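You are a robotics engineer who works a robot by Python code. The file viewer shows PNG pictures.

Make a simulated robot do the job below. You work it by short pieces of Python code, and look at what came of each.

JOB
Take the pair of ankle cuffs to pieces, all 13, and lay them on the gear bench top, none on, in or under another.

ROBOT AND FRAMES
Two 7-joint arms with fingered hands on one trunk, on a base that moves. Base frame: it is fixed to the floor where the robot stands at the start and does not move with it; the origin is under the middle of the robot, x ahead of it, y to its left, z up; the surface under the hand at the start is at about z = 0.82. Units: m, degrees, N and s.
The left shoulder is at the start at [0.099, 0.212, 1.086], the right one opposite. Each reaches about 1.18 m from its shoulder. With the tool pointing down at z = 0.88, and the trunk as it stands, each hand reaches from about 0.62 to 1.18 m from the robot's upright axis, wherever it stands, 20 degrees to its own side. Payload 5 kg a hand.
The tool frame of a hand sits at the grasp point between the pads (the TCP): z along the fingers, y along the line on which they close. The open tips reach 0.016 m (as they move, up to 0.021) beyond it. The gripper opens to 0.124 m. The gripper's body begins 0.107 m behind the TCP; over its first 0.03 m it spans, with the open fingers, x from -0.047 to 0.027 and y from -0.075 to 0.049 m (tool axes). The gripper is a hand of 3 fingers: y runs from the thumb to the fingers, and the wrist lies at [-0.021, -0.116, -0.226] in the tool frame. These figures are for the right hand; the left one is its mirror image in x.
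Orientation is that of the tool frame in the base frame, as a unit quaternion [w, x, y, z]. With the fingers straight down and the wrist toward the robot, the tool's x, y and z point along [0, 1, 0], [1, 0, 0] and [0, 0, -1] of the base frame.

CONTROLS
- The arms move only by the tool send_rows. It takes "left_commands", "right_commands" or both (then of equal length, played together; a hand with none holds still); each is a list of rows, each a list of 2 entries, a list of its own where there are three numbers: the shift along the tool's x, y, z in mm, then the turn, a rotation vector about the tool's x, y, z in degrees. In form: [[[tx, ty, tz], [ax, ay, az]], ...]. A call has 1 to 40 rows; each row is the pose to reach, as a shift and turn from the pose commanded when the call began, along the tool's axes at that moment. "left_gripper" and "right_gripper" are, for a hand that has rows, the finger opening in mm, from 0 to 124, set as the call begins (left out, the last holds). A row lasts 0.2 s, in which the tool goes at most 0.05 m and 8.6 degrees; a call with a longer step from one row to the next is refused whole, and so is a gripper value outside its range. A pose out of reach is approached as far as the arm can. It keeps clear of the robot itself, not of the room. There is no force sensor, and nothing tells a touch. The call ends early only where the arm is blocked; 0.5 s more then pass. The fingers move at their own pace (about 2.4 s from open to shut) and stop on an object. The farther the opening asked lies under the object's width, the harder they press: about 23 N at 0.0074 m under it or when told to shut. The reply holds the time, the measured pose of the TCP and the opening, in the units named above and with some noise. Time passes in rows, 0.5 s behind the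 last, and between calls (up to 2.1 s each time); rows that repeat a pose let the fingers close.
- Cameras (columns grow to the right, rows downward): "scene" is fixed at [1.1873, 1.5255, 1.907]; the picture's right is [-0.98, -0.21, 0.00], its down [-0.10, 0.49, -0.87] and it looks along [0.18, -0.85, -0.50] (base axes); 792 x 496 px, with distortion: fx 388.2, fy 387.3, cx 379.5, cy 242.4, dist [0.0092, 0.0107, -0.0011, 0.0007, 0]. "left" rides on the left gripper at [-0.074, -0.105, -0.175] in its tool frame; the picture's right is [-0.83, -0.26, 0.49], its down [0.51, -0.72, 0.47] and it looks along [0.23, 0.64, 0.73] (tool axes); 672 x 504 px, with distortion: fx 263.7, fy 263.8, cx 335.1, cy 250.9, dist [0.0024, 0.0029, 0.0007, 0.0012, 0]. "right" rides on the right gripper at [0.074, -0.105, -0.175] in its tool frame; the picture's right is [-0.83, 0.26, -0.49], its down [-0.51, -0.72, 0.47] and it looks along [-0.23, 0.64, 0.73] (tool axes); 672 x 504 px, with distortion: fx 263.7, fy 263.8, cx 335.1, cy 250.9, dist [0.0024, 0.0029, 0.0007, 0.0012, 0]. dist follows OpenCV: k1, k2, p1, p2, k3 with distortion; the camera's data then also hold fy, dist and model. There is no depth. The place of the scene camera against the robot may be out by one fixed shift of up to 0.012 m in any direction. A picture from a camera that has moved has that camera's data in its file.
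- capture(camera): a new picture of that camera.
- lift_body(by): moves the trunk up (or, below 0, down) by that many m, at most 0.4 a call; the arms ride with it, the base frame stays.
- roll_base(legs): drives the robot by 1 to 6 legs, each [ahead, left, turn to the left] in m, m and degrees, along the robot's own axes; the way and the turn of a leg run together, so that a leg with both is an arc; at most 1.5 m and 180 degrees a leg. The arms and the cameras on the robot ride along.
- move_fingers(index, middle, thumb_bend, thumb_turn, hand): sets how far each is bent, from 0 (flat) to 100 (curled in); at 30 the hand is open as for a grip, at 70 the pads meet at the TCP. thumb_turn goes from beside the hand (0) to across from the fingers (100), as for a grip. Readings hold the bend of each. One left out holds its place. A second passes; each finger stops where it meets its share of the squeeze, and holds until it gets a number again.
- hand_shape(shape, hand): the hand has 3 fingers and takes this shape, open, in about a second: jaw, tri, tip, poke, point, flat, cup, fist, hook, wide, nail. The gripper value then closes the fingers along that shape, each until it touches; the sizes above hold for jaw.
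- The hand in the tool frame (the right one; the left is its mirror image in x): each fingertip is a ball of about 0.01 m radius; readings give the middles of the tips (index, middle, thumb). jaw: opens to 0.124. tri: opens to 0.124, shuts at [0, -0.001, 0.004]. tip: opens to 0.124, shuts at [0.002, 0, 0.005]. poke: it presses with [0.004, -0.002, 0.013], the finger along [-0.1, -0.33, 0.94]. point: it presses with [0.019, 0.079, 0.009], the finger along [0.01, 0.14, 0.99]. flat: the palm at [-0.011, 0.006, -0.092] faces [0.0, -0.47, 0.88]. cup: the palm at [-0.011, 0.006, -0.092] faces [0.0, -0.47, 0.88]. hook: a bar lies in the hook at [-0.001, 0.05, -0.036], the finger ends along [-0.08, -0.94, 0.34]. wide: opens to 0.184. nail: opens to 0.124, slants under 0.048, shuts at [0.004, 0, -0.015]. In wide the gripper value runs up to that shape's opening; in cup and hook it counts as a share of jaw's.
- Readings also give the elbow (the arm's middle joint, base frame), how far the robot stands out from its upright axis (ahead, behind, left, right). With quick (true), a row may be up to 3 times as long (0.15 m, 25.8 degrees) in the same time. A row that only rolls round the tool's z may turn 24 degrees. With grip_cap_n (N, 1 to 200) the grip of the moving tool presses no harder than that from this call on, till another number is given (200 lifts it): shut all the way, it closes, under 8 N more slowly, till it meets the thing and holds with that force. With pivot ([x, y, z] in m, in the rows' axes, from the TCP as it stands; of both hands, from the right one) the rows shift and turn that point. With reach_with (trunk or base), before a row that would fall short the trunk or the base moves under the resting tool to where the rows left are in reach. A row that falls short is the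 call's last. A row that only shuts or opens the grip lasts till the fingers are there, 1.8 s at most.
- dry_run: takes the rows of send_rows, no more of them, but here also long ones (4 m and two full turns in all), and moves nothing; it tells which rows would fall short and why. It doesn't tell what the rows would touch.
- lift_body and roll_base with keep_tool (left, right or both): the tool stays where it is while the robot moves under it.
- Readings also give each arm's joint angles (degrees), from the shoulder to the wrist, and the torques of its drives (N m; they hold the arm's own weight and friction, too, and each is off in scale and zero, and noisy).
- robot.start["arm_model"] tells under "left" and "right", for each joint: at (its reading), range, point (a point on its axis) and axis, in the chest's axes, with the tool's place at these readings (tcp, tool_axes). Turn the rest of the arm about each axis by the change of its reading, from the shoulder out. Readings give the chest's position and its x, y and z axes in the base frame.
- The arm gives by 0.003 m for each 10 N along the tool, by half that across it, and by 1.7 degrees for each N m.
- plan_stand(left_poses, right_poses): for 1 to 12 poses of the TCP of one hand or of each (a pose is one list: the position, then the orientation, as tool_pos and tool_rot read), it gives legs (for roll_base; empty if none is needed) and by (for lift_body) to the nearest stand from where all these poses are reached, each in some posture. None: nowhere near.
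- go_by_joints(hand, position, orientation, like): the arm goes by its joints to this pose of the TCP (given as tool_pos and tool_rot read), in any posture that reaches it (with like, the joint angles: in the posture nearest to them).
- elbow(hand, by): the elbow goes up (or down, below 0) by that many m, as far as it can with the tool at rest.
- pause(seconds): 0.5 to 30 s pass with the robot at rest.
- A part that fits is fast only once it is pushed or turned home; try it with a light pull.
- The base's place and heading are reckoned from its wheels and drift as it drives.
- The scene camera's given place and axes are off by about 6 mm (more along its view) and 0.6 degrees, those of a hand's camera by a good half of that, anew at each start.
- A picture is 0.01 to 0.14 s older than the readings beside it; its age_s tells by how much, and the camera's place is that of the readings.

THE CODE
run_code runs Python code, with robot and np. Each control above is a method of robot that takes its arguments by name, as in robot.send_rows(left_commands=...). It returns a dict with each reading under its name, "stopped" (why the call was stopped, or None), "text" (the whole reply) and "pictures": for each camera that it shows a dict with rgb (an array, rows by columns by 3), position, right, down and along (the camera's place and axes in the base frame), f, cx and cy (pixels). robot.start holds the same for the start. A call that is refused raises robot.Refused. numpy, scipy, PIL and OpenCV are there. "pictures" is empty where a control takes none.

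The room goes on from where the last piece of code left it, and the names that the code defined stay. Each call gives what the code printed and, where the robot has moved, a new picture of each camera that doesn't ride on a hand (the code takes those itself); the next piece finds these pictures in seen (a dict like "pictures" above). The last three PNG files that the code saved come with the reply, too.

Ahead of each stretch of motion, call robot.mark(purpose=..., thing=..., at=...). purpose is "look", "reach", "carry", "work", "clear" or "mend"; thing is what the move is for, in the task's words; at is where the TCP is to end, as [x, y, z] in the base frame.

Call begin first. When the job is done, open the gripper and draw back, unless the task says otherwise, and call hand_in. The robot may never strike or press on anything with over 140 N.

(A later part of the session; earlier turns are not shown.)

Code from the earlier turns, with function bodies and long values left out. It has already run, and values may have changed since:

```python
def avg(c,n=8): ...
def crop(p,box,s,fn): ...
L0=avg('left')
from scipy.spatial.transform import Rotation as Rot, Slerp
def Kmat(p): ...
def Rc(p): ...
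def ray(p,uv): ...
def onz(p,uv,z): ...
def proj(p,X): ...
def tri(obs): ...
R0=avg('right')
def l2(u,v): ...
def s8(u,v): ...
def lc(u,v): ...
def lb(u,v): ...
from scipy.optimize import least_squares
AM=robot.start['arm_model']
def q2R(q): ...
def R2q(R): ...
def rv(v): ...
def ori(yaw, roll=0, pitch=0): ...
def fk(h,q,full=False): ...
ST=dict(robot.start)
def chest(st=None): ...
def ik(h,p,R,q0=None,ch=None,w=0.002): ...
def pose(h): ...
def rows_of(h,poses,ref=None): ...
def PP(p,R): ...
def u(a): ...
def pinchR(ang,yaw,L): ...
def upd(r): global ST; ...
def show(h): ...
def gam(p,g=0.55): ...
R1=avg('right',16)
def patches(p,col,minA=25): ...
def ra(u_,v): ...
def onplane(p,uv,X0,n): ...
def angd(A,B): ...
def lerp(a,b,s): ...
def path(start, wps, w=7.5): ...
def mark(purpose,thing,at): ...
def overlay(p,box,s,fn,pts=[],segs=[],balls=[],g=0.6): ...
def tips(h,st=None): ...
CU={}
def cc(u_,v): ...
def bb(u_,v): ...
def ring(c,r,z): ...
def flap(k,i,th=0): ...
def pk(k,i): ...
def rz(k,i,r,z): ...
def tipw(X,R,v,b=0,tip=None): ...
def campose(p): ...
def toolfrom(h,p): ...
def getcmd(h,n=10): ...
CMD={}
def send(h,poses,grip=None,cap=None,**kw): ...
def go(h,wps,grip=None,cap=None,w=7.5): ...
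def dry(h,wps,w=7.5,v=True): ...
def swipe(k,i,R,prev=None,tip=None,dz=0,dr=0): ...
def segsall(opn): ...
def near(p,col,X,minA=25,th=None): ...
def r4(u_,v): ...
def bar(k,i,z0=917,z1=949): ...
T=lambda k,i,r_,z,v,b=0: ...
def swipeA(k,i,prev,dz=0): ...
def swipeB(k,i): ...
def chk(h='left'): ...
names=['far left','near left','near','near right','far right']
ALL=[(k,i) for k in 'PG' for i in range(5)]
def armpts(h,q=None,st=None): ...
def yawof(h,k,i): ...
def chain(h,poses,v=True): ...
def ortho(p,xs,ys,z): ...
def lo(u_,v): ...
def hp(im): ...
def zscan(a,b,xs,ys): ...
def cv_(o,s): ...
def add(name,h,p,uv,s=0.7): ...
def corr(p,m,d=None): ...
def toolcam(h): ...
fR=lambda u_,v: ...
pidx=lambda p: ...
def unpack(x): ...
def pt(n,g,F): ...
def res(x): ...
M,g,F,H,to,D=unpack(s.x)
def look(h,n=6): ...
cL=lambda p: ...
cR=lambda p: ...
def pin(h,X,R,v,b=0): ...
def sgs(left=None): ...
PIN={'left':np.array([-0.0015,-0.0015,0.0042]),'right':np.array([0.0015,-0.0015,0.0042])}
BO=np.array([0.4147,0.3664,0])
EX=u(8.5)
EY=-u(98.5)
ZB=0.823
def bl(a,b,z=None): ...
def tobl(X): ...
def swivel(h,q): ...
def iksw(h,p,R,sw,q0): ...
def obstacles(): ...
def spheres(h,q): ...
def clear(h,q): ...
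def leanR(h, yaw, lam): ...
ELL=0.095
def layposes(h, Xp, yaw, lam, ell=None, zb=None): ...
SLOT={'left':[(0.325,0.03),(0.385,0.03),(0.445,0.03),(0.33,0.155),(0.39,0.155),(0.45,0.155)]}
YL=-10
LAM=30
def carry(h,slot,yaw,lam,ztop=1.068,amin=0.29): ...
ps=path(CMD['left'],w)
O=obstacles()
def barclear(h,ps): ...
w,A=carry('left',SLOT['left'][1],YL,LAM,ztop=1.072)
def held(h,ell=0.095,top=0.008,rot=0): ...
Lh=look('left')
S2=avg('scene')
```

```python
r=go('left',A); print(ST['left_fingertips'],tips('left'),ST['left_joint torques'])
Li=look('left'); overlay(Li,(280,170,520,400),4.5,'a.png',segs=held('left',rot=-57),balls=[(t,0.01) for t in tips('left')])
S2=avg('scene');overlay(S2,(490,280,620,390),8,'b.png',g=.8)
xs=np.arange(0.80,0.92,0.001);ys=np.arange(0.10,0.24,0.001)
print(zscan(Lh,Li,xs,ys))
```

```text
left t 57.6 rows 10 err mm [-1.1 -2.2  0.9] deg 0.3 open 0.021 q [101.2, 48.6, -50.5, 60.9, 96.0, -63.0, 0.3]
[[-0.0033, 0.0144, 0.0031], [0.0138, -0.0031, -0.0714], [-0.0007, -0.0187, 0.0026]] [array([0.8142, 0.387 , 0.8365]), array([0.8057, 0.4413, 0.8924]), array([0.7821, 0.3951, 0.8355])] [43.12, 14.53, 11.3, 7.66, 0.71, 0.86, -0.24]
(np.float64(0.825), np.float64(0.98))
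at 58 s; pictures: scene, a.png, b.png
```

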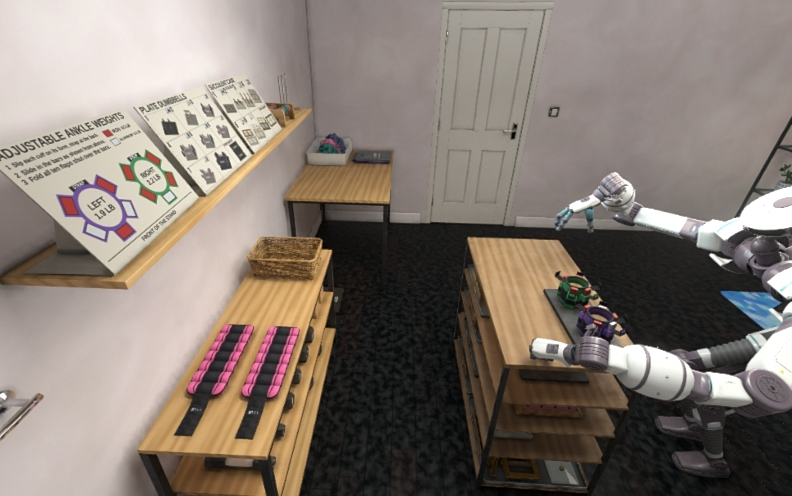

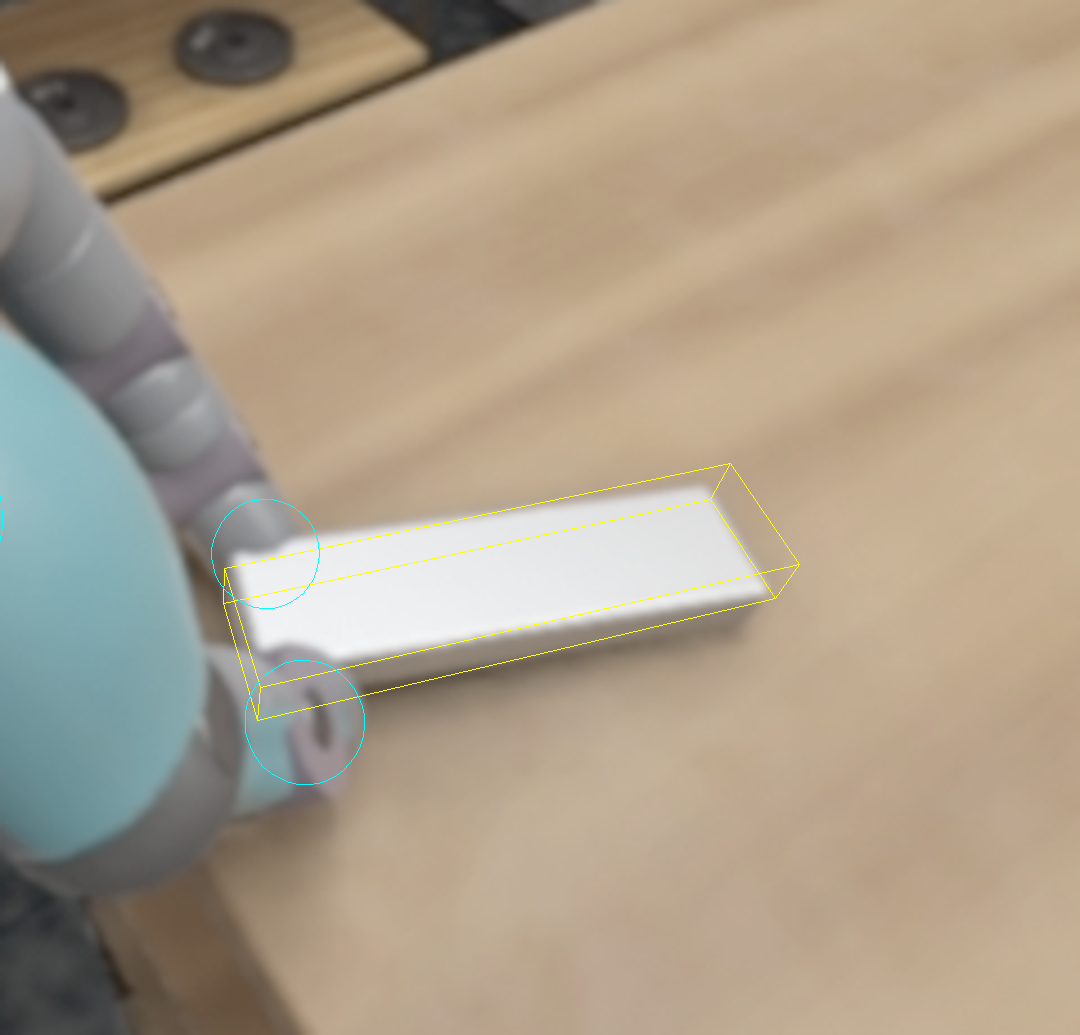

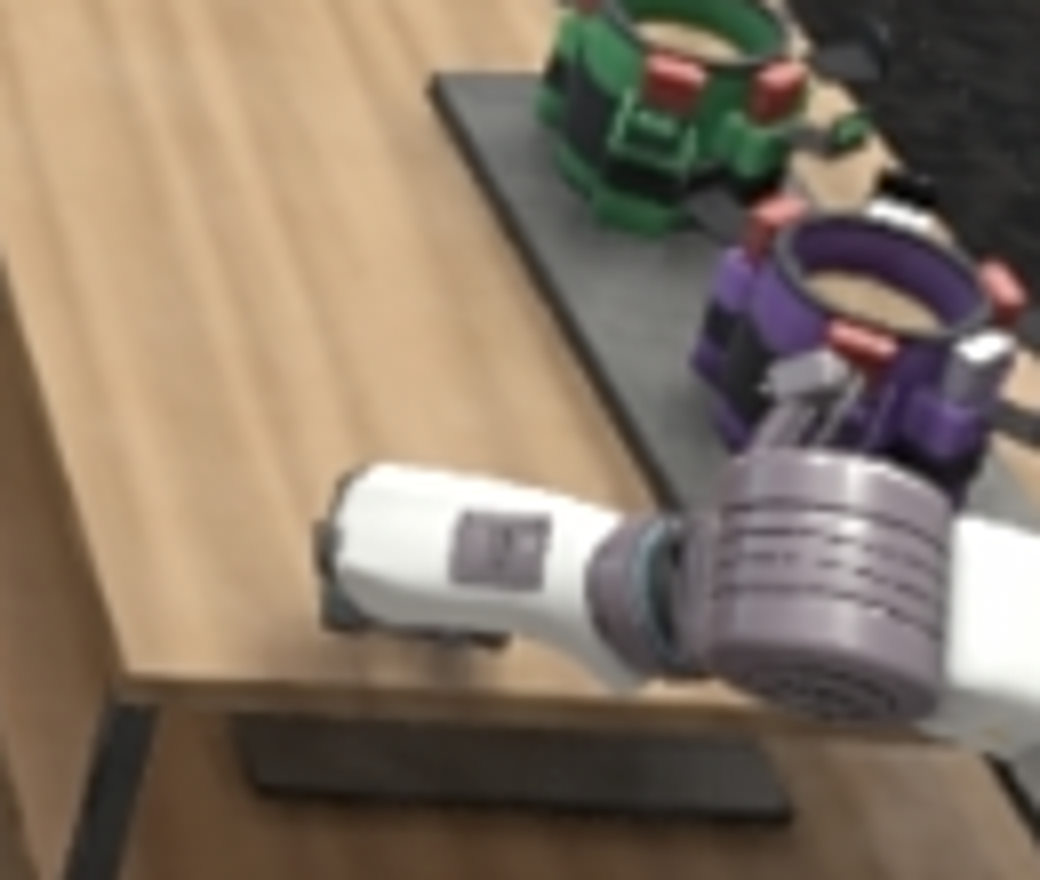

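```python
def release(h,thing,dz=0.0):
    p,R=CMD[h]; mark('clear',thing,p)
    return send(h,[(p-[0,0,dz],R)],grip=42)
def reachw(h,k,i,r_=54.8,z=942,yaw=None,L=0):
    p,R=CMD[h]; a=pk(k,i)[2]; Rk=pinchR(a,yawof(h,k,i) if yaw is None else yaw,L); X=rz(k,i,r_,z)
    up=p-R[:,2]*0.02+[0,0,0.012]
    hov=pin(h,X+[0,0,0.05],Rk,0)[0]
    mid=lerp((up,R),(hov,Rk),0.4); m=np.r_[(up*0.75+hov*0.25)[:2],0.995]
    return [(up,R,0.02,0.012),(m,mid[1],0.045,0.06),(hov,Rk,0.045,0.02),pin(h,X+[0,0,0.02],Rk,0.018),pin(h,X,Rk,0.011)]
def pathclear(h,ps,sw=-27,every=2):
    q=np.array(ST[h+'_joint angles']); out=[]; O=obstacles()
    for p,R in ps[::every]:
        q,e=iksw(h,p,R,sw,q); tp=min(np.linalg.norm(O-(p+R@[0,y,0.004]),axis=1).min() for y in(-.032,.032))-0.011
        out.append(clear(h,q)+(int(tp*1000),)+(('X',) if e>0.05 else ()))
    return out
def graspview(h,k,i,fn='a.png'):
    p=look(h); tp=tips(h); c0,e,a=pk(k,i); t=np.cross([0,0,1],e)
    print('tips r,t,z',[np.round([(x-c0)@e*1000,(x-c0)@t*1000,x[2]*1000],1) for x in (tp[0],tp[2])])
    box=(270,240,430,400) if h=='left' else (242,240,402,400)
    overlay(p,box,6,fn,segs=sgs(REM),balls=[(x,0.01) for x in (tp[0],tp[2])]); return p
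REM=[x for x in ALL if x!=('G',2)]
w=reachw('left','P',0); dry('left',w); print(pathclear('left',path(CMD['left'],w)))
r=release('left','near bar of the green cuff',0.002)
Lj=look('left'); overlay(Lj,(280,170,520,400),4.5,'b.png',balls=[(t,0.01) for t in tips('left')]); print(tips('left'))
w=reachw('left','P',0)
mark('reach','far left bar of the purple cuff',w[-1][0])
r=go('left',w)
Lk=graspview('left','P',0)
S2=avg('scene');overlay(S2,(490,250,660,390),6,'c.png',g=.8)
```

```text
12 ok
[('cam', 133, 160), ('thumb', 130, 126), ('thumb', 114, 86), ('thumb', 86, 33), ('thumb', 68, 18), ('thumb', 42, 7)]
left t 58.2 rows 1 err mm [-0.6 -1.6  0.3] deg 0.2 open 0.0222 q [101.0, 48.7, -50.5, 61.1, 95.9, -62.9, 0.5]
[array([0.8174, 0.3867, 0.8309]), array([0.8063, 0.4419, 0.8898]), array([0.7811, 0.3965, 0.8339])]
left t 61.6 rows 12 err mm [-0.6 -0.7  0.2] deg 0.2 open 0.0419 q [109.6, 63.7, -58.5, 110.2, 75.4, -73.5, 21.6]
tips r,t,z [array([ 54.4, -32.9, 940.8]), array([ 54.7,  30.7, 944. ])]
at 62 s; pictures: scene, b.png, a.png, c.png
```

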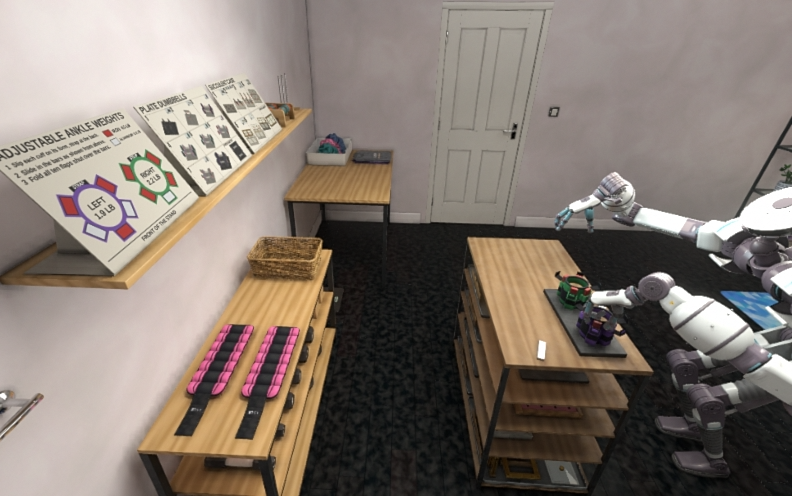

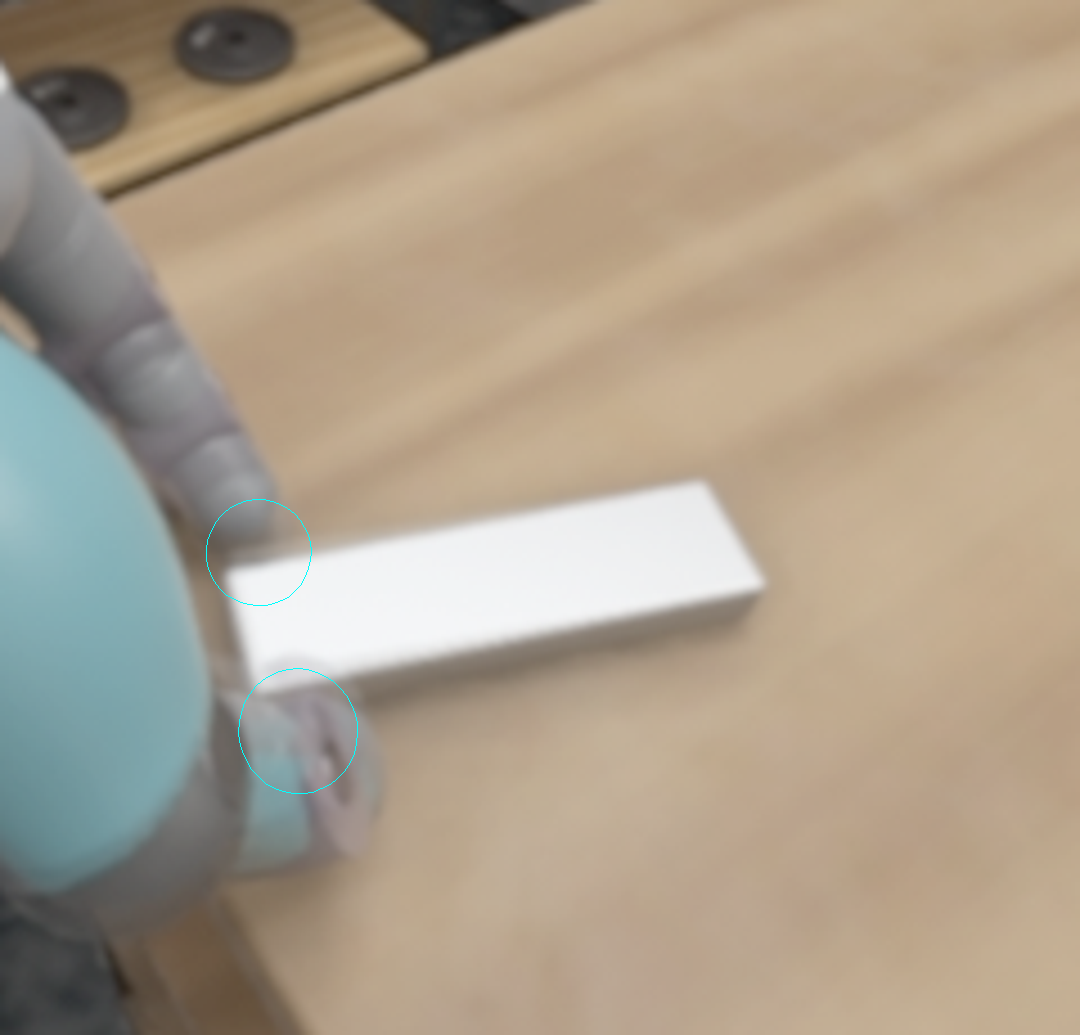

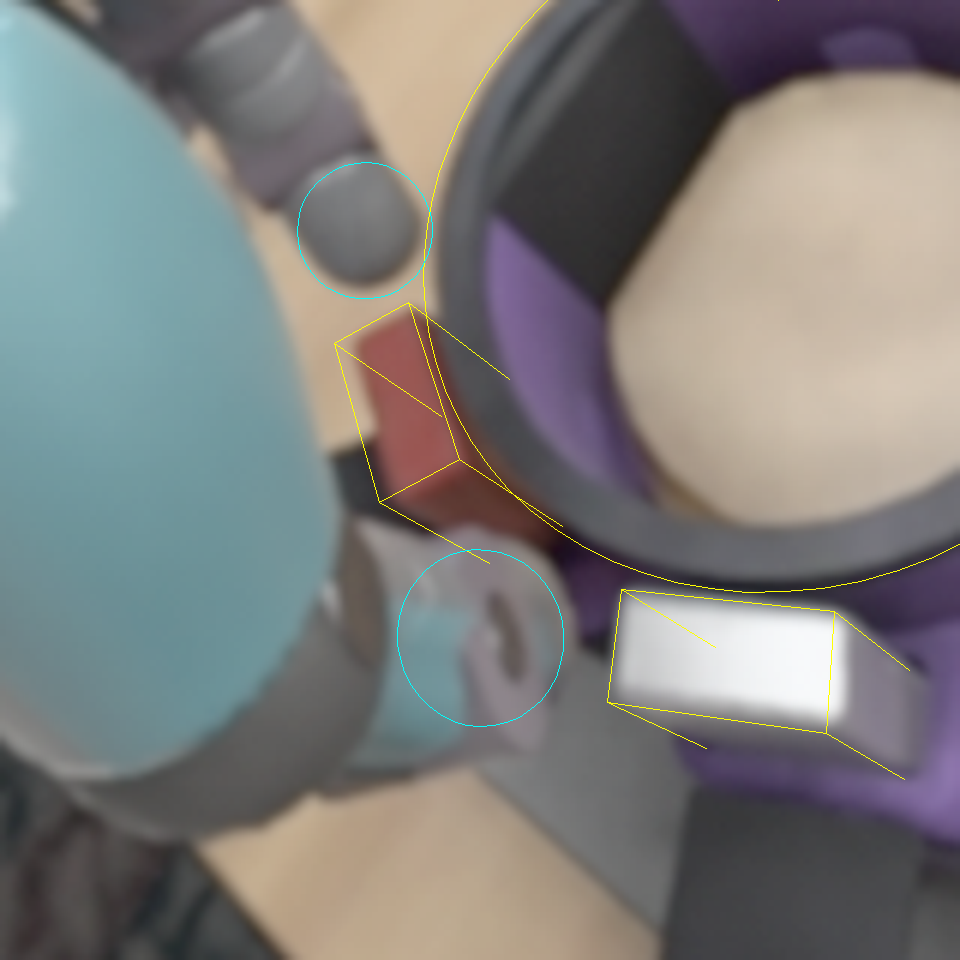

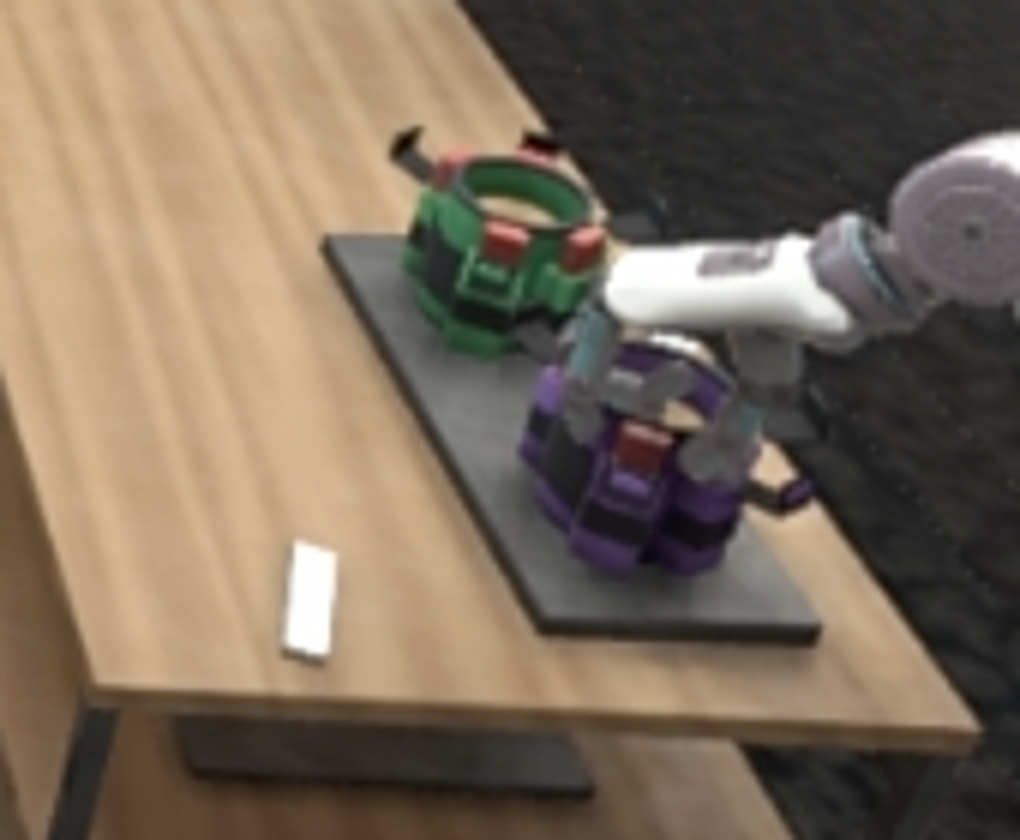

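```python
ZB=0.8215
def grab(h,cap=15):
    r=send(h,[CMD[h]],grip=0,cap=cap); print(ST[h+'_fingertips'])
    assert 0.018<ST[h+'_opening']<0.028
w,A=carry('left',SLOT['left'][2],YL,LAM,ztop=1.072); assert dry('left',w+A)
print(barclear('left',path(CMD['left'],w)))
grab('left',18)
mark('carry','far left bar of the purple cuff',A[-1][0])
r=go('left',w); print(ST['left_elbow'],ST['left_fingertips'])
REM.remove(('P',0))
Lh=look('left'); overlay(Lh,(280,240,460,400),6,'a.png',segs=held('left'))
S2=avg('scene');overlay(S2,(490,250,660,390),6,'c.png',g=.8)
```

```text
26 ok
[27, 12, 3, 13, 2, 15, 8, 22, 43, 78, 117, 157, 184, 189, 189, 193, 197]
left t 63.3 rows 1 err mm [-1.  -0.9 -0.1] deg 0.2 open 0.0221 q [109.6, 63.8, -58.5, 110.3, 75.4, -73.4, 21.6]
[[-0.0017, 0.0175, 0.0055], [0.0123, -0.0058, -0.0634], [0.0002, -0.0231, 0.0027]]
left t 67.2 rows 17 err mm [-1.  -2.4 -0.7] deg 0.3 open 0.0216 q [110.1, 41.2, -51.2, 56.9, 90.4, -67.7, 6.7]
[0.3274, 0.5034, 1.0017] [[-0.0017, 0.0175, 0.0055], [0.0123, -0.0034, -0.071], [0.0002, -0.022, 0.0029]]
at 67 s; pictures: scene, a.png, c.png
```

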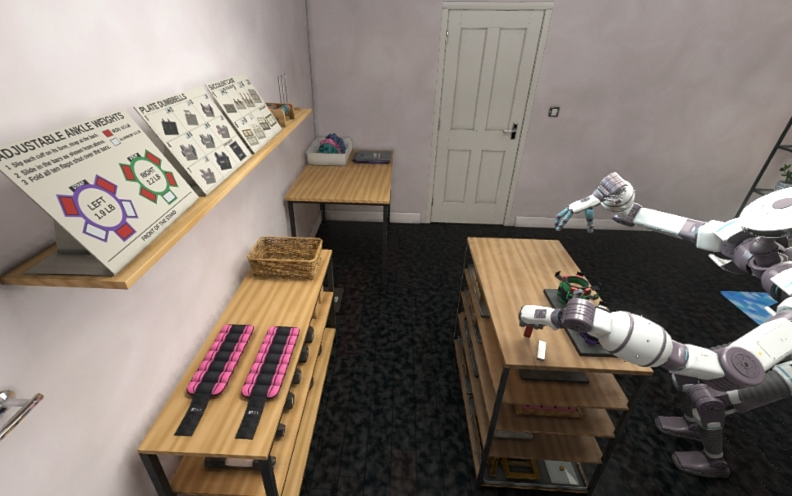

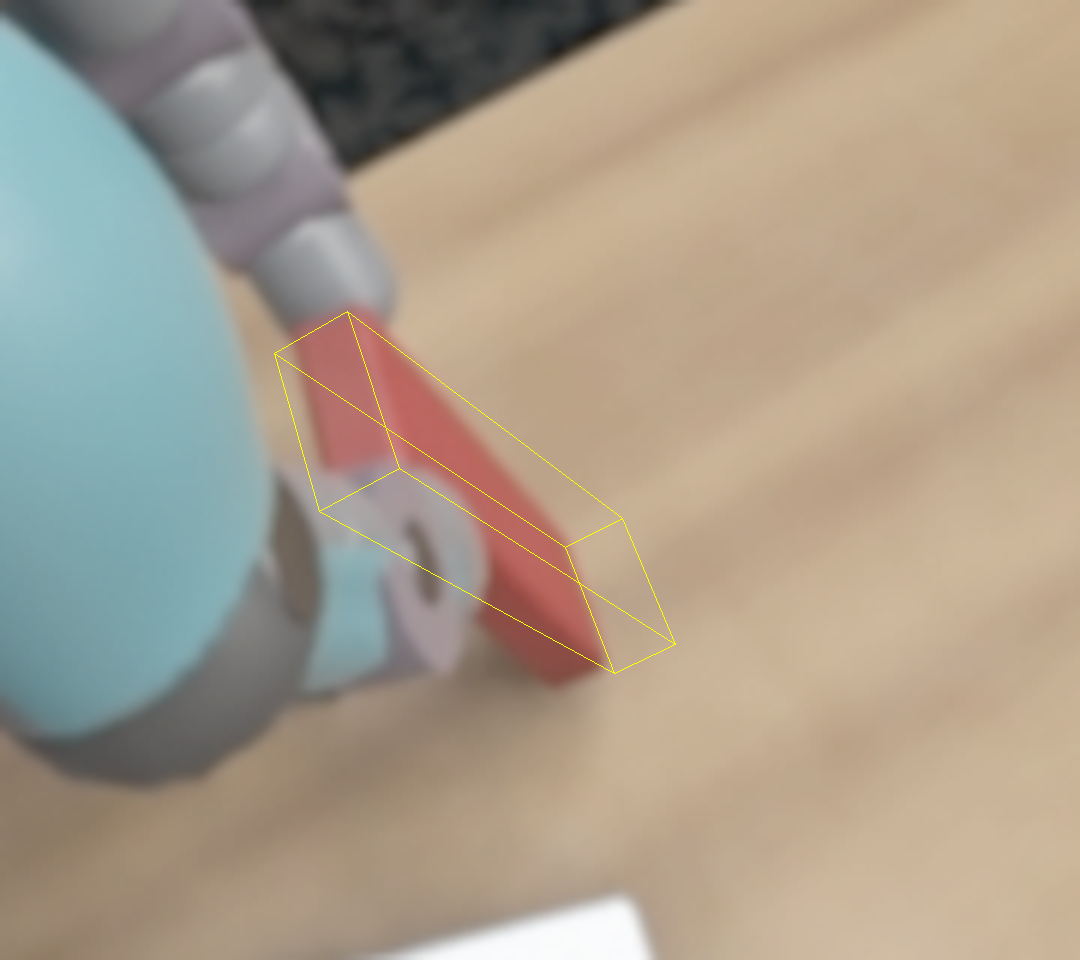

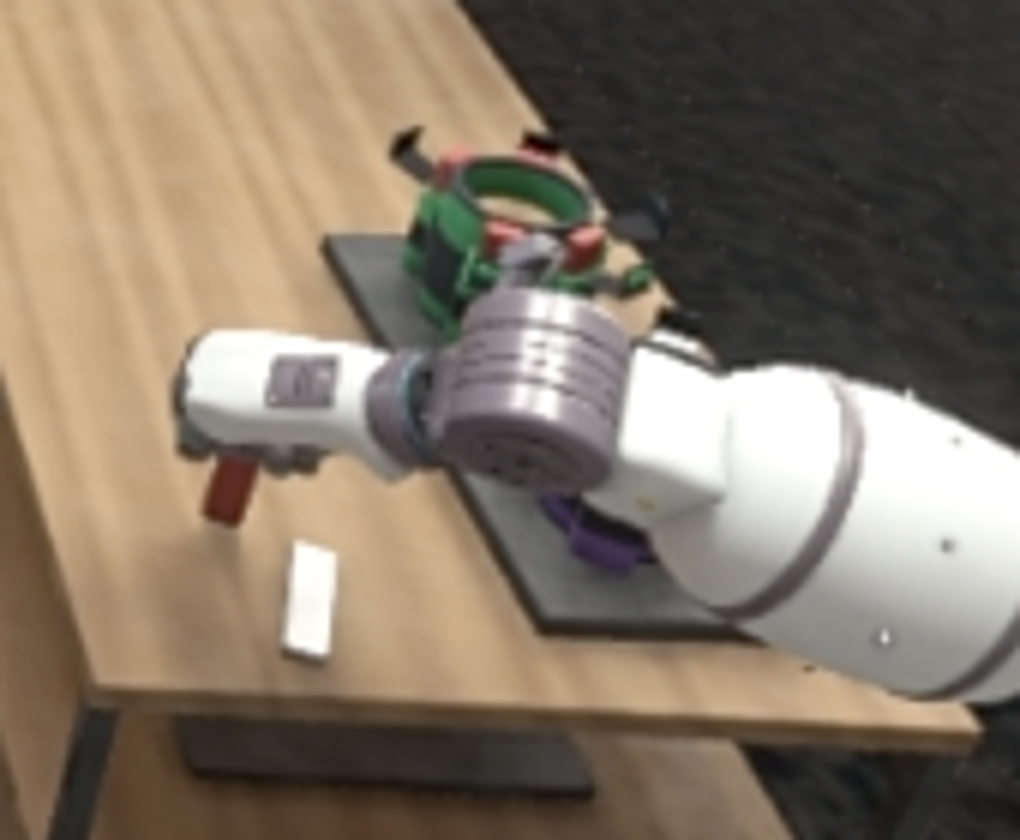

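```python
def layposes(h,Xp,yaw,lam,ell=0.094,zb=None,th0=17):
    zb=zb or ZB
    R=leanR(h,yaw,lam); d=-np.sign(lam)*u(yaw+90); X=np.r_[Xp[:2],zb]
    def arc(th):
        t=np.radians(th); drag=0.008*(90-th)/(90-th0)
        return X+d*(ell-(ell*np.sin(t)-0.006*np.cos(t))+drag)+[0,0,ell*np.cos(t)+0.006*np.sin(t)]
    pre=arc(th0)+d*0.010+[0,0,0.012]
    thf=90-np.degrees(np.arcsin(0.0045/ell))
    A=[pin(h,arc(th)+[0,0,0.001*(th==th0)],R,0.014 if th<35 else 0.018 if th<75 else 0.010) for th in list(np.arange(th0,thf-4,10))+[thf]]
    return pre,R,d,A
def release(h,thing):
    p,R=CMD[h]; mark('clear',thing,p)
    return send(h,[(p,R)],grip=42)
A=layposes('left',bl(*SLOT['left'][2]),YL,LAM)[3]
r=go('left',A); print(ST['left_fingertips'],tips('left'))
Li=look('left'); overlay(Li,(280,170,520,400),4,'b.png')
assert 0.015<ST['left_opening']<0.028
r=release('left','far left bar of the purple cuff')
Lj=look('left'); overlay(Lj,(280,170,520,400),4,'c.png')
w=reachw('left','P',1); assert dry('left',w); print(pathclear('left',path(CMD['left'],w)))
```

```text
left t 69.7 rows 10 err mm [0.2 0.5 0.2] deg 0.1 open 0.0215 q [107.7, 38.3, -48.4, 40.2, 93.8, -67.1, -10.2]
[[-0.0017, 0.0175, 0.0055], [0.0123, -0.0034, -0.071], [-0.002, -0.0223, 0.0023]] [array([0.8779, 0.3982, 0.8312]), array([0.8661, 0.4514, 0.8905]), array([0.8389, 0.4064, 0.8341])]
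left t 71.8 rows 1 err mm [0.7 0.8 1.5] deg 0.3 open 0.0406 q [107.8, 38.2, -48.5, 40.1, 93.7, -67.2, -10.1]
15 ok
[('f3', 141, 213), ('f3', 161, 176), ('thumb', 134, 128), ('thumb', 96, 61), ('thumb', 84, 33), ('thumb', 83, 29), ('thumb', 51, 8), ('thumb', 35, 9)]
at 72 s; pictures: scene, b.png, c.png
```

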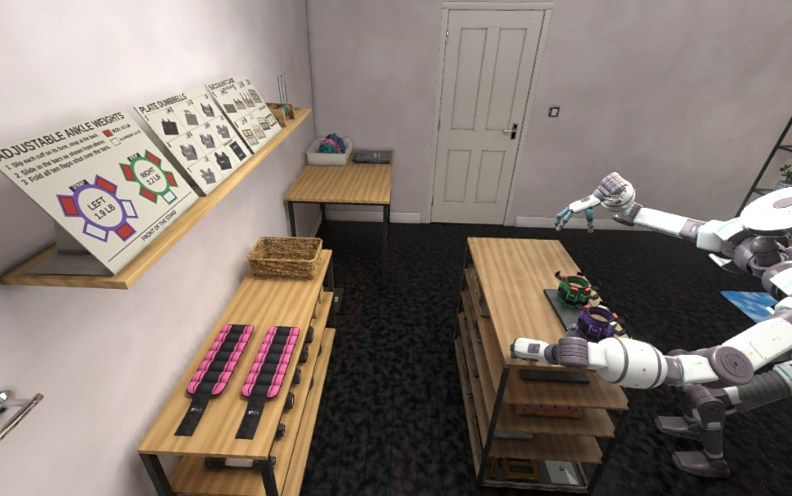

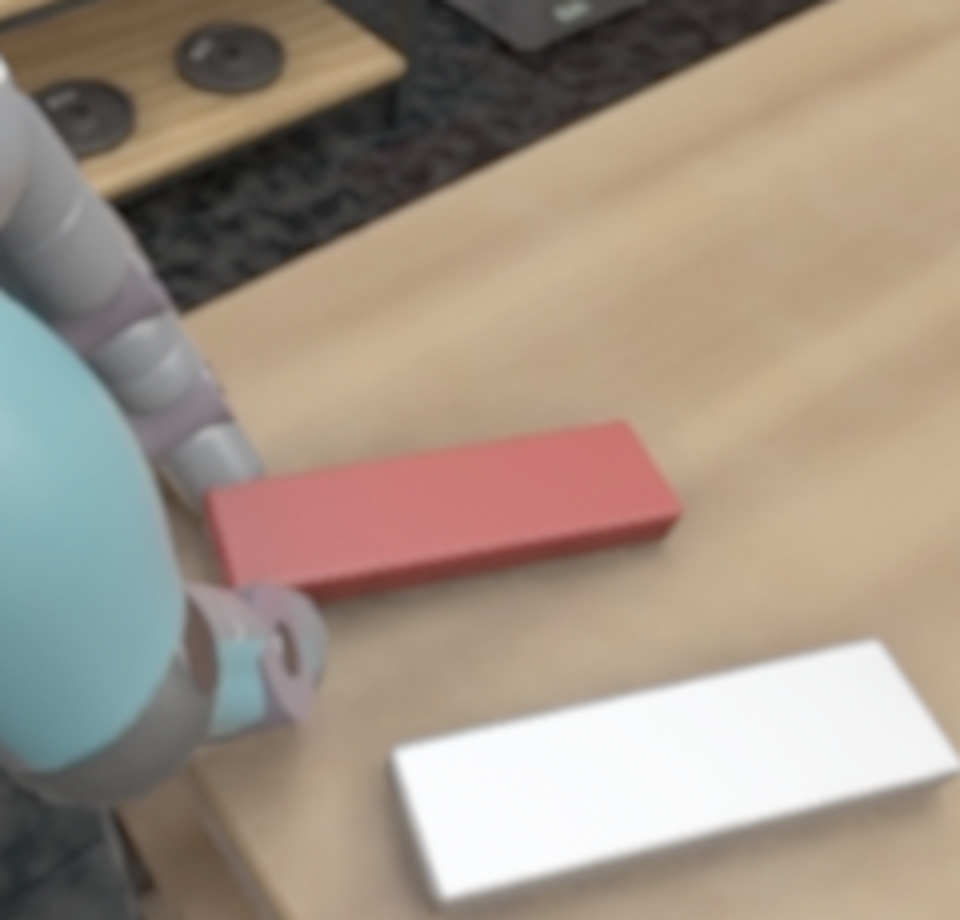

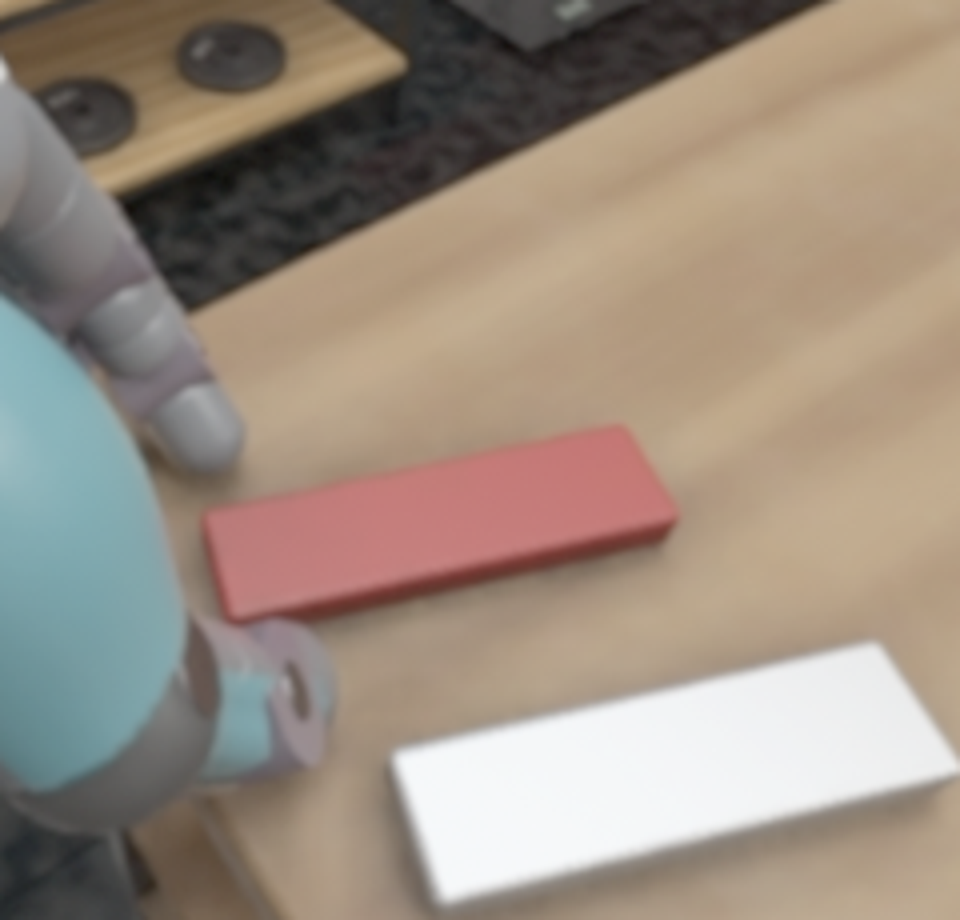

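```python
mark('reach','near left bar of the purple cuff',w[-1][0])
r=go('left',w)
Lk=graspview('left','P',1)
w,A=carry('left',SLOT['left'][0],YL,LAM,ztop=1.072); print(dry('left',w+A)); ps=path(CMD['left'],w+A)
print(barclear('left',ps));print(pathclear('left',ps))
```

```text
left t 75.4 rows 15 err mm [-0.6 -1.4  1. ] deg 0.3 open 0.0415 q [122.2, 59.2, -74.3, 122.3, 57.2, -105.9, 91.6]
tips r,t,z [array([ 55.1, -31.6, 942. ]), array([ 55.5,  31.5, 942.1])]
27 ok
True
[27, 12, 3, 12, 2, 14, 9, 20, 19, 19, 25, 43, 61, 72, 75, 87, 96, 100, 102, 105, 111, 122, 134, 143, 151, 160, 165]
[('thumb', 45, 6), ('thumb', 75, 24), ('thumb', 106, 53), ('thumb', 152, 99), ('thumb', 163, 108), ('thumb', 159, 107), ('thumb', 145, 105), ('thumb', 83, 60), ('thumb', 35, 48), ('thumb', 43, 50), ('thumb', 64, 67), ('thumb', 82, 93), ('thumb', 92, 110), ('cam', 99, 122)]
at 75 s; pictures: scene, a.png
```

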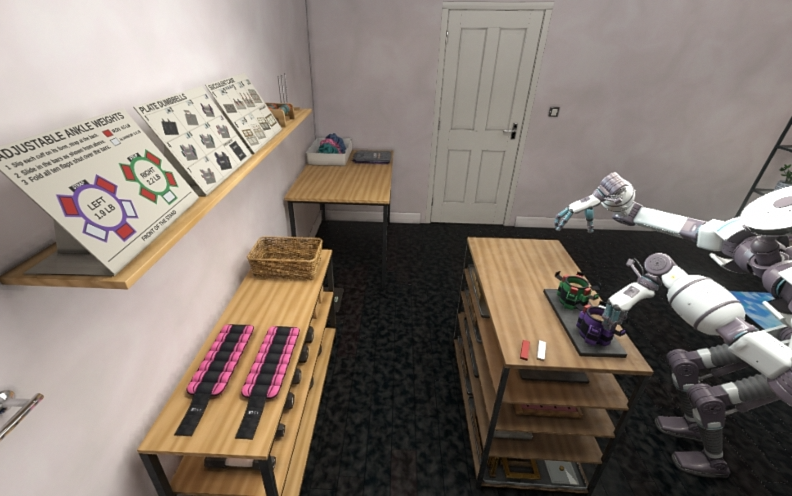

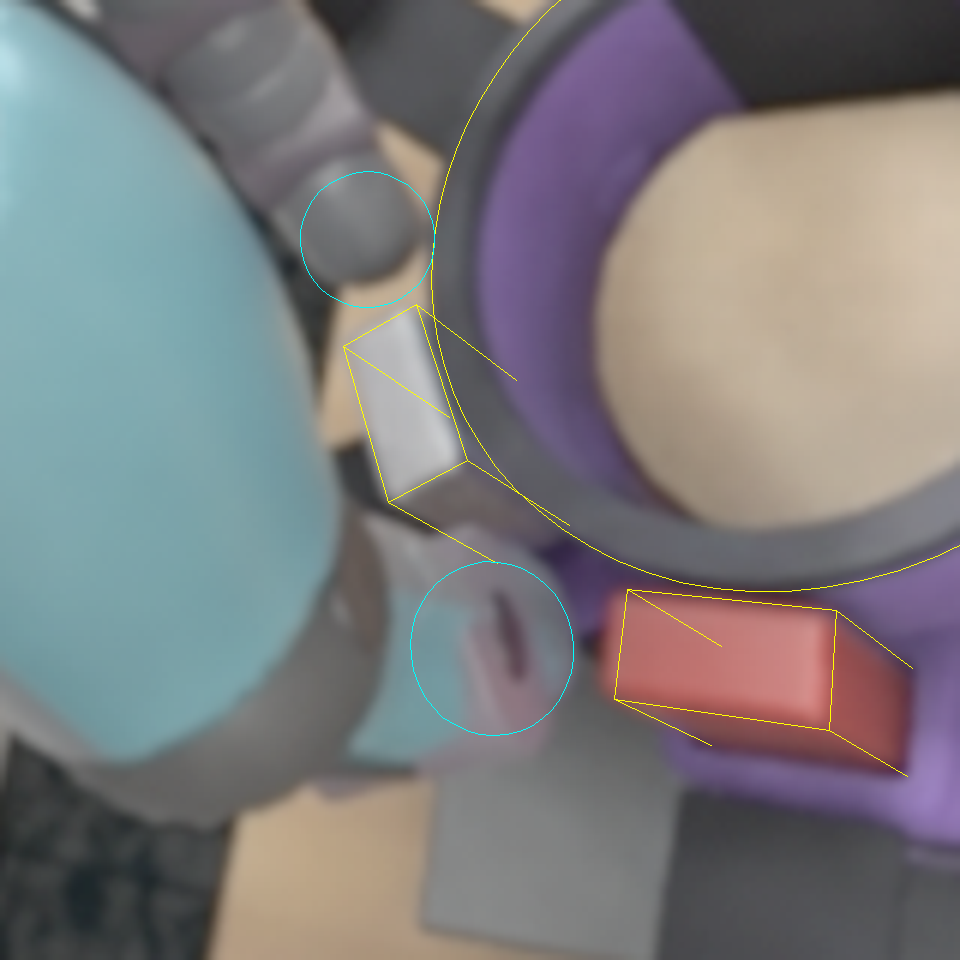

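```python
COL={'P':'purple','G':'green'}
def tname(k,i): return '%s bar of the %s cuff'%(names[i],COL[k])
def dobar(h,k,i,slot,yaw,lam,cap=18):
    w,A=carry(h,slot,yaw,lam,ztop=1.072); assert dry(h,w+A)
    grab(h,cap)
    mark('carry',tname(k,i),A[-1][0])
    r=go(h,w+A); print(ST[h+'_fingertips'],ST[h+'_elbow'])
    REM.remove((k,i))
    box=(280,170,560,440) if h=='left' else (112,170,392,440)
    p=look(h,3); overlay(p,box,3,'b.png')
    assert 0.015<ST[h+'_opening']<0.028
    release(h,tname(k,i))
    return p
def nextbar(h,k,i,**kw):
    w=reachw(h,k,i,**kw); assert dry(h,w); pc=pathclear(h,path(CMD[h],w)); print(pc)
    assert min(x[1] for x in pc)>15 and min(x[2] for x in pc)>2
    mark('reach',tname(k,i),w[-1][0]); go(h,w)
    p=graspview(h,k,i); S2=avg('scene',4); overlay(S2,(470,220,660,390),5,'c.png',g=.8); return p
dobar('left','P',1,SLOT['left'][0],YL,LAM,15)
nextbar('left','P',2)
w,A=carry('left',SLOT['left'][5],YL,LAM,ztop=1.072); print(dry('left',w+A)); ps=path(CMD['left'],w+A)
print(barclear('left',ps));print(pathclear('left',ps),swivel('left',ST['left_joint angles']))
```

```text
27 ok
left t 77.1 rows 1 err mm [-0.  -1.8  0.5] deg 0.3 open 0.0229 q [122.1, 59.2, -74.3, 122.4, 57.2, -105.9, 91.6]
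[[-0.0026, 0.0191, 0.0053], [0.0129, -0.0044, -0.0642], [0.0004, -0.0205, 0.0025]]
left t 82.9 rows 27 err mm [ 0.6 -0.1  1.7] deg 0.4 open 0.0159 q [101.3, 58.3, -58.9, 75.0, 101.7, -56.7, 6.2]
[[-0.0021, 0.0158, 0.0049], [0.0135, -0.0012, -0.0711], [-0.0007, -0.0181, 0.0031]] [0.2142, 0.5998, 0.9851]
left t 84.6 rows 1 err mm [0.3 0.  1.6] deg 0.2 open 0.0481 q [101.4, 58.3, -59.0, 75.0, 101.5, -56.8, 6.4]
16 ok
[('thumb', 100, 117), ('thumb', 95, 83), ('thumb', 93, 59), ('thumb', 92, 41), ('thumb', 83, 31), ('thumb', 82, 28), ('thumb', 67, 17), ('thumb', 41, 5)]
left t 88.3 rows 16 err mm [-1.8 -0.8  0.3] deg 0.3 open 0.0427 q [108.6, 59.8, -56.3, 106.2, 109.0, -80.5, -37.3]
tips r,t,z [array([ 56.3,  32.9, 941.2]), array([ 56.1, -28.8, 942.6])]
30 ok
True
[27, 12, 3, 13, 2, 15, 7, 21, 24, 19, 26, 43, 71, 106, 138, 164, 172, 175, 183, 190, 197, 203, 211, 219, 229, 239, 245, 251, 257, 260]
[('thumb', 44, 4), ('thumb', 74, 23), ('thumb', 105, 52), ('thumb', 150, 97), ('thumb', 160, 110), ('thumb', 157, 106), ('thumb', 172, 134), ('f2', 169, 175), ('f2', 126, 183), ('f3', 75, 170), ('f3', 52, 174), ('f3', 56, 187), ('f3', 58, 205), ('f3', 55, 216), ('f3', 51, 222)] -18.623103822937345
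at 88 s; pictures: scene, b.png, a.png, c.png
```

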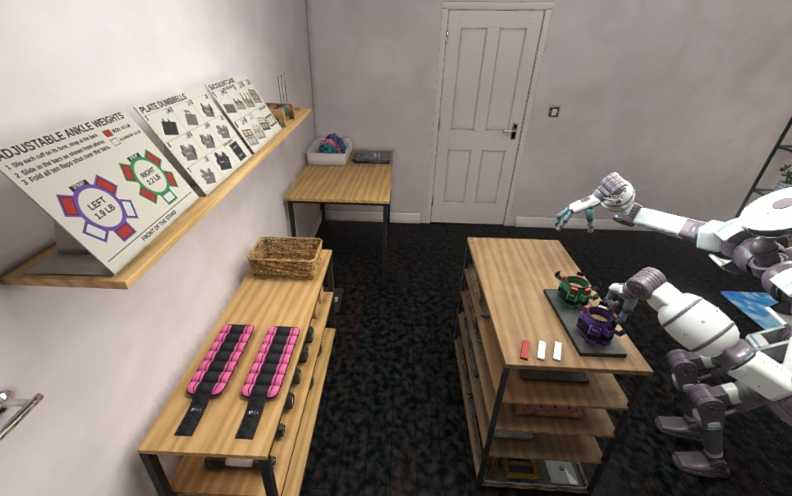

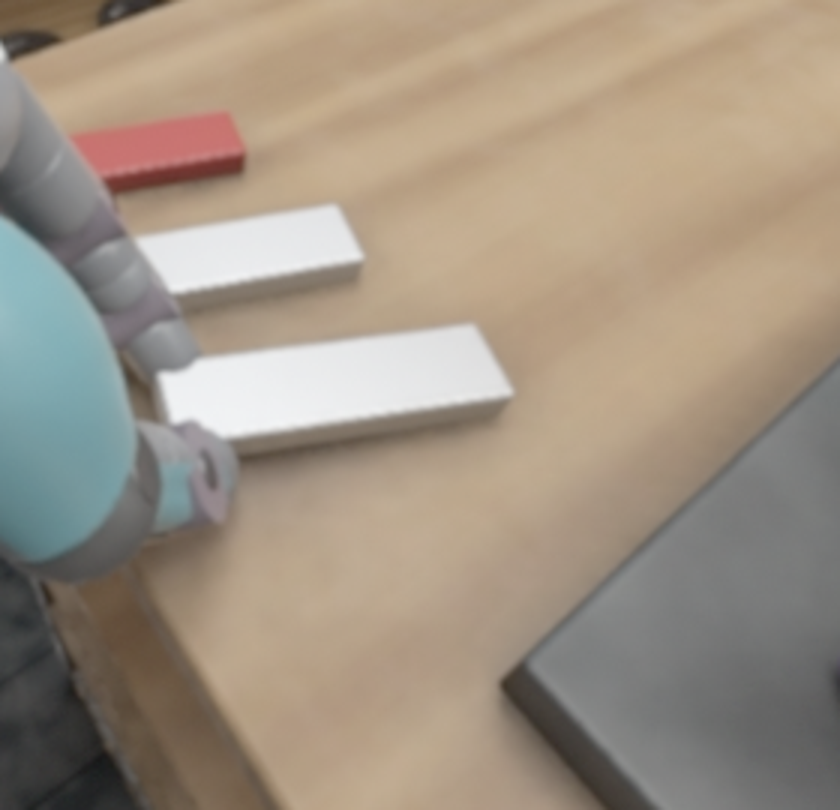

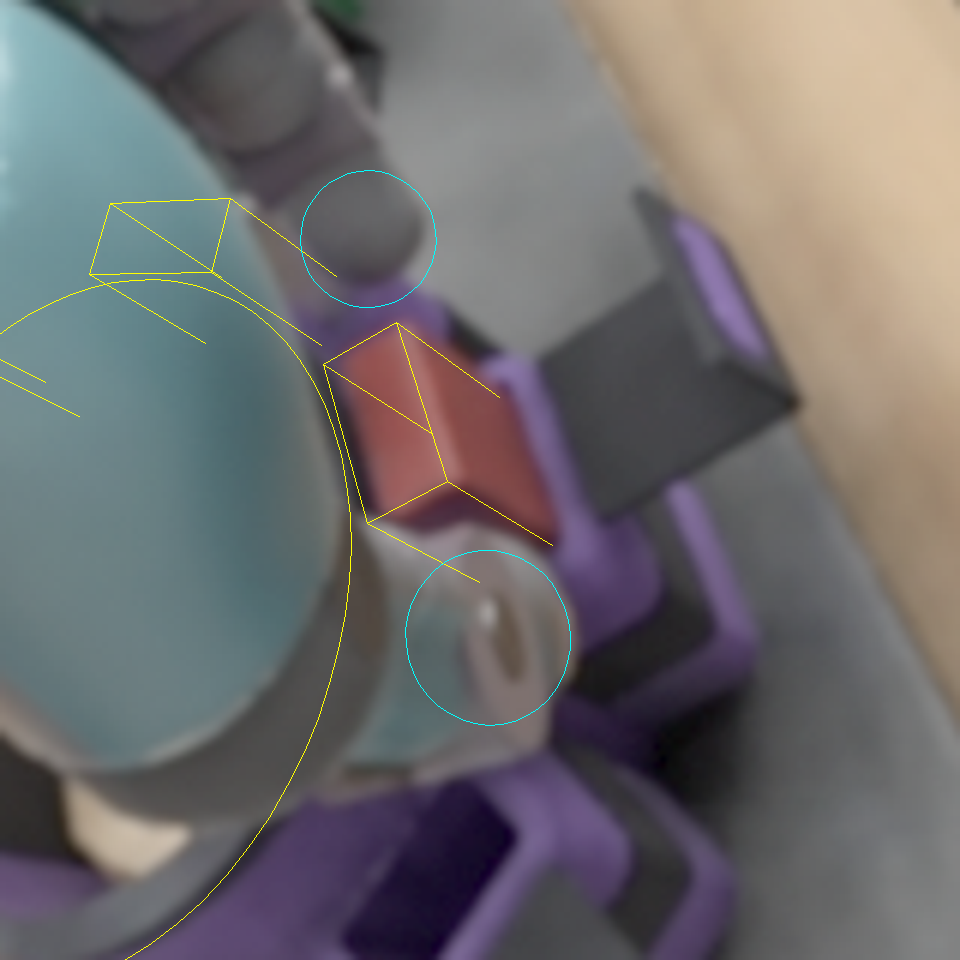

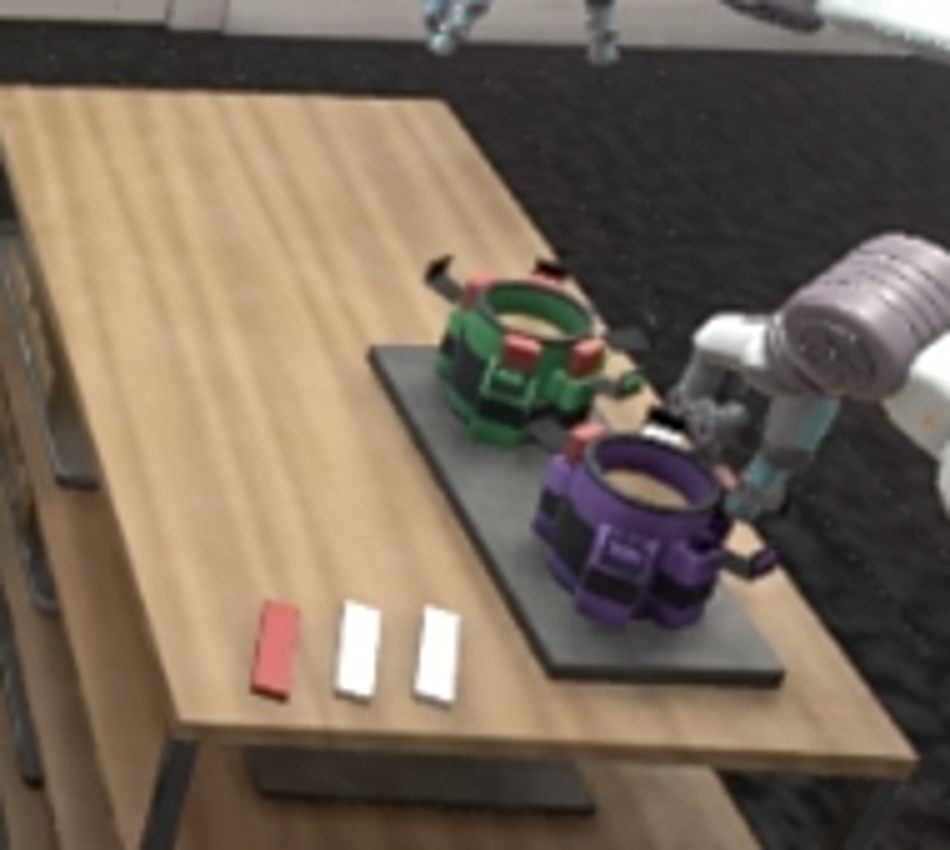

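```python
def dobar(h,k,i,slot,yaw,lam,cap=18):
    w,A=carry(h,slot,yaw,lam,ztop=1.072); assert dry(h,w+A)
    grab(h,cap)
    mark('carry',tname(k,i),A[-1][0])
    r=go(h,w+A); print(ST[h+'_fingertips'],ST[h+'_elbow'],clear(h,ST[h+'_joint angles']))
    REM.remove((k,i))
    box=(280,170,560,440) if h=='left' else (112,170,392,440)
    p=look(h,3); overlay(p,box,3,'b.png')
    assert 0.010<ST[h+'_opening']<0.028
    release(h,tname(k,i))
    return p
dobar('left','P',2,SLOT['left'][5],YL,LAM,18)
nextbar('left','P',3)
w,A=carry('left',SLOT['left'][4],YL,LAM,ztop=1.072); print(dry('left',w+A)); ps=path(CMD['left'],w+A)
print(barclear('left',ps));print(pathclear('left',ps),swivel('left',ST['left_joint angles']))
```

```text
30 ok
left t 90.2 rows 1 err mm [-1.7 -1.3  0.3] deg 0.3 open 0.0214 q [108.6, 59.7, -56.3, 106.2, 109.0, -80.5, -37.2]
[[-0.0016, 0.018, 0.0041], [0.0121, -0.0041, -0.0647], [0.0002, -0.0225, 0.0025]]
left t 96.7 rows 30 err mm [-1.1  1.8  2.1] deg 0.2 open 0.0212 q [110.4, 35.4, -60.8, 47.5, 96.6, -58.6, 1.1]
[[-0.0016, 0.018, 0.0041], [0.0119, -0.0026, -0.0697], [-0.0014, -0.0205, 0.0023]] [0.3524, 0.4632, 0.992] ('f3', 56)
left t 98.4 rows 1 err mm [-0.6  1.6  1.9] deg 0.2 open 0.0474 q [110.5, 35.3, -60.9, 47.5, 96.4, -58.7, 1.2]
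15 ok
[('f3', 57, 220), ('f3', 85, 184), ('f3', 125, 140), ('thumb', 98, 72), ('thumb', 83, 28), ('thumb', 82, 28), ('thumb', 51, 6), ('thumb', 35, 7)]
left t 101.8 rows 15 err mm [ 1.9  1.1 -0.7] deg 0.3 open 0.0412 q [120.3, 59.8, -71.3, 119.1, 72.0, -73.6, 37.2]
tips r,t,z [array([ 51.7,  34.5, 940.3]), array([ 52.5, -30. , 942.2])]
26 ok
True
[27, 11, 4, 11, 3, 11, 13, 20, 22, 30, 65, 98, 115, 116, 123, 131, 139, 147, 154, 163, 174, 187, 195, 202, 209, 214]
[('thumb', 44, 4), ('thumb', 76, 24), ('thumb', 107, 54), ('thumb', 156, 102), ('thumb', 160, 107), ('thumb', 164, 119), ('f2', 135, 133), ('f3', 83, 111), ('f3', 54, 112), ('f3', 61, 127), ('f4', 63, 149), ('f4', 61, 164), ('f4', 57, 172)] -10.155892738204487
at 102 s; pictures: scene, b.png, a.png, c.png
```

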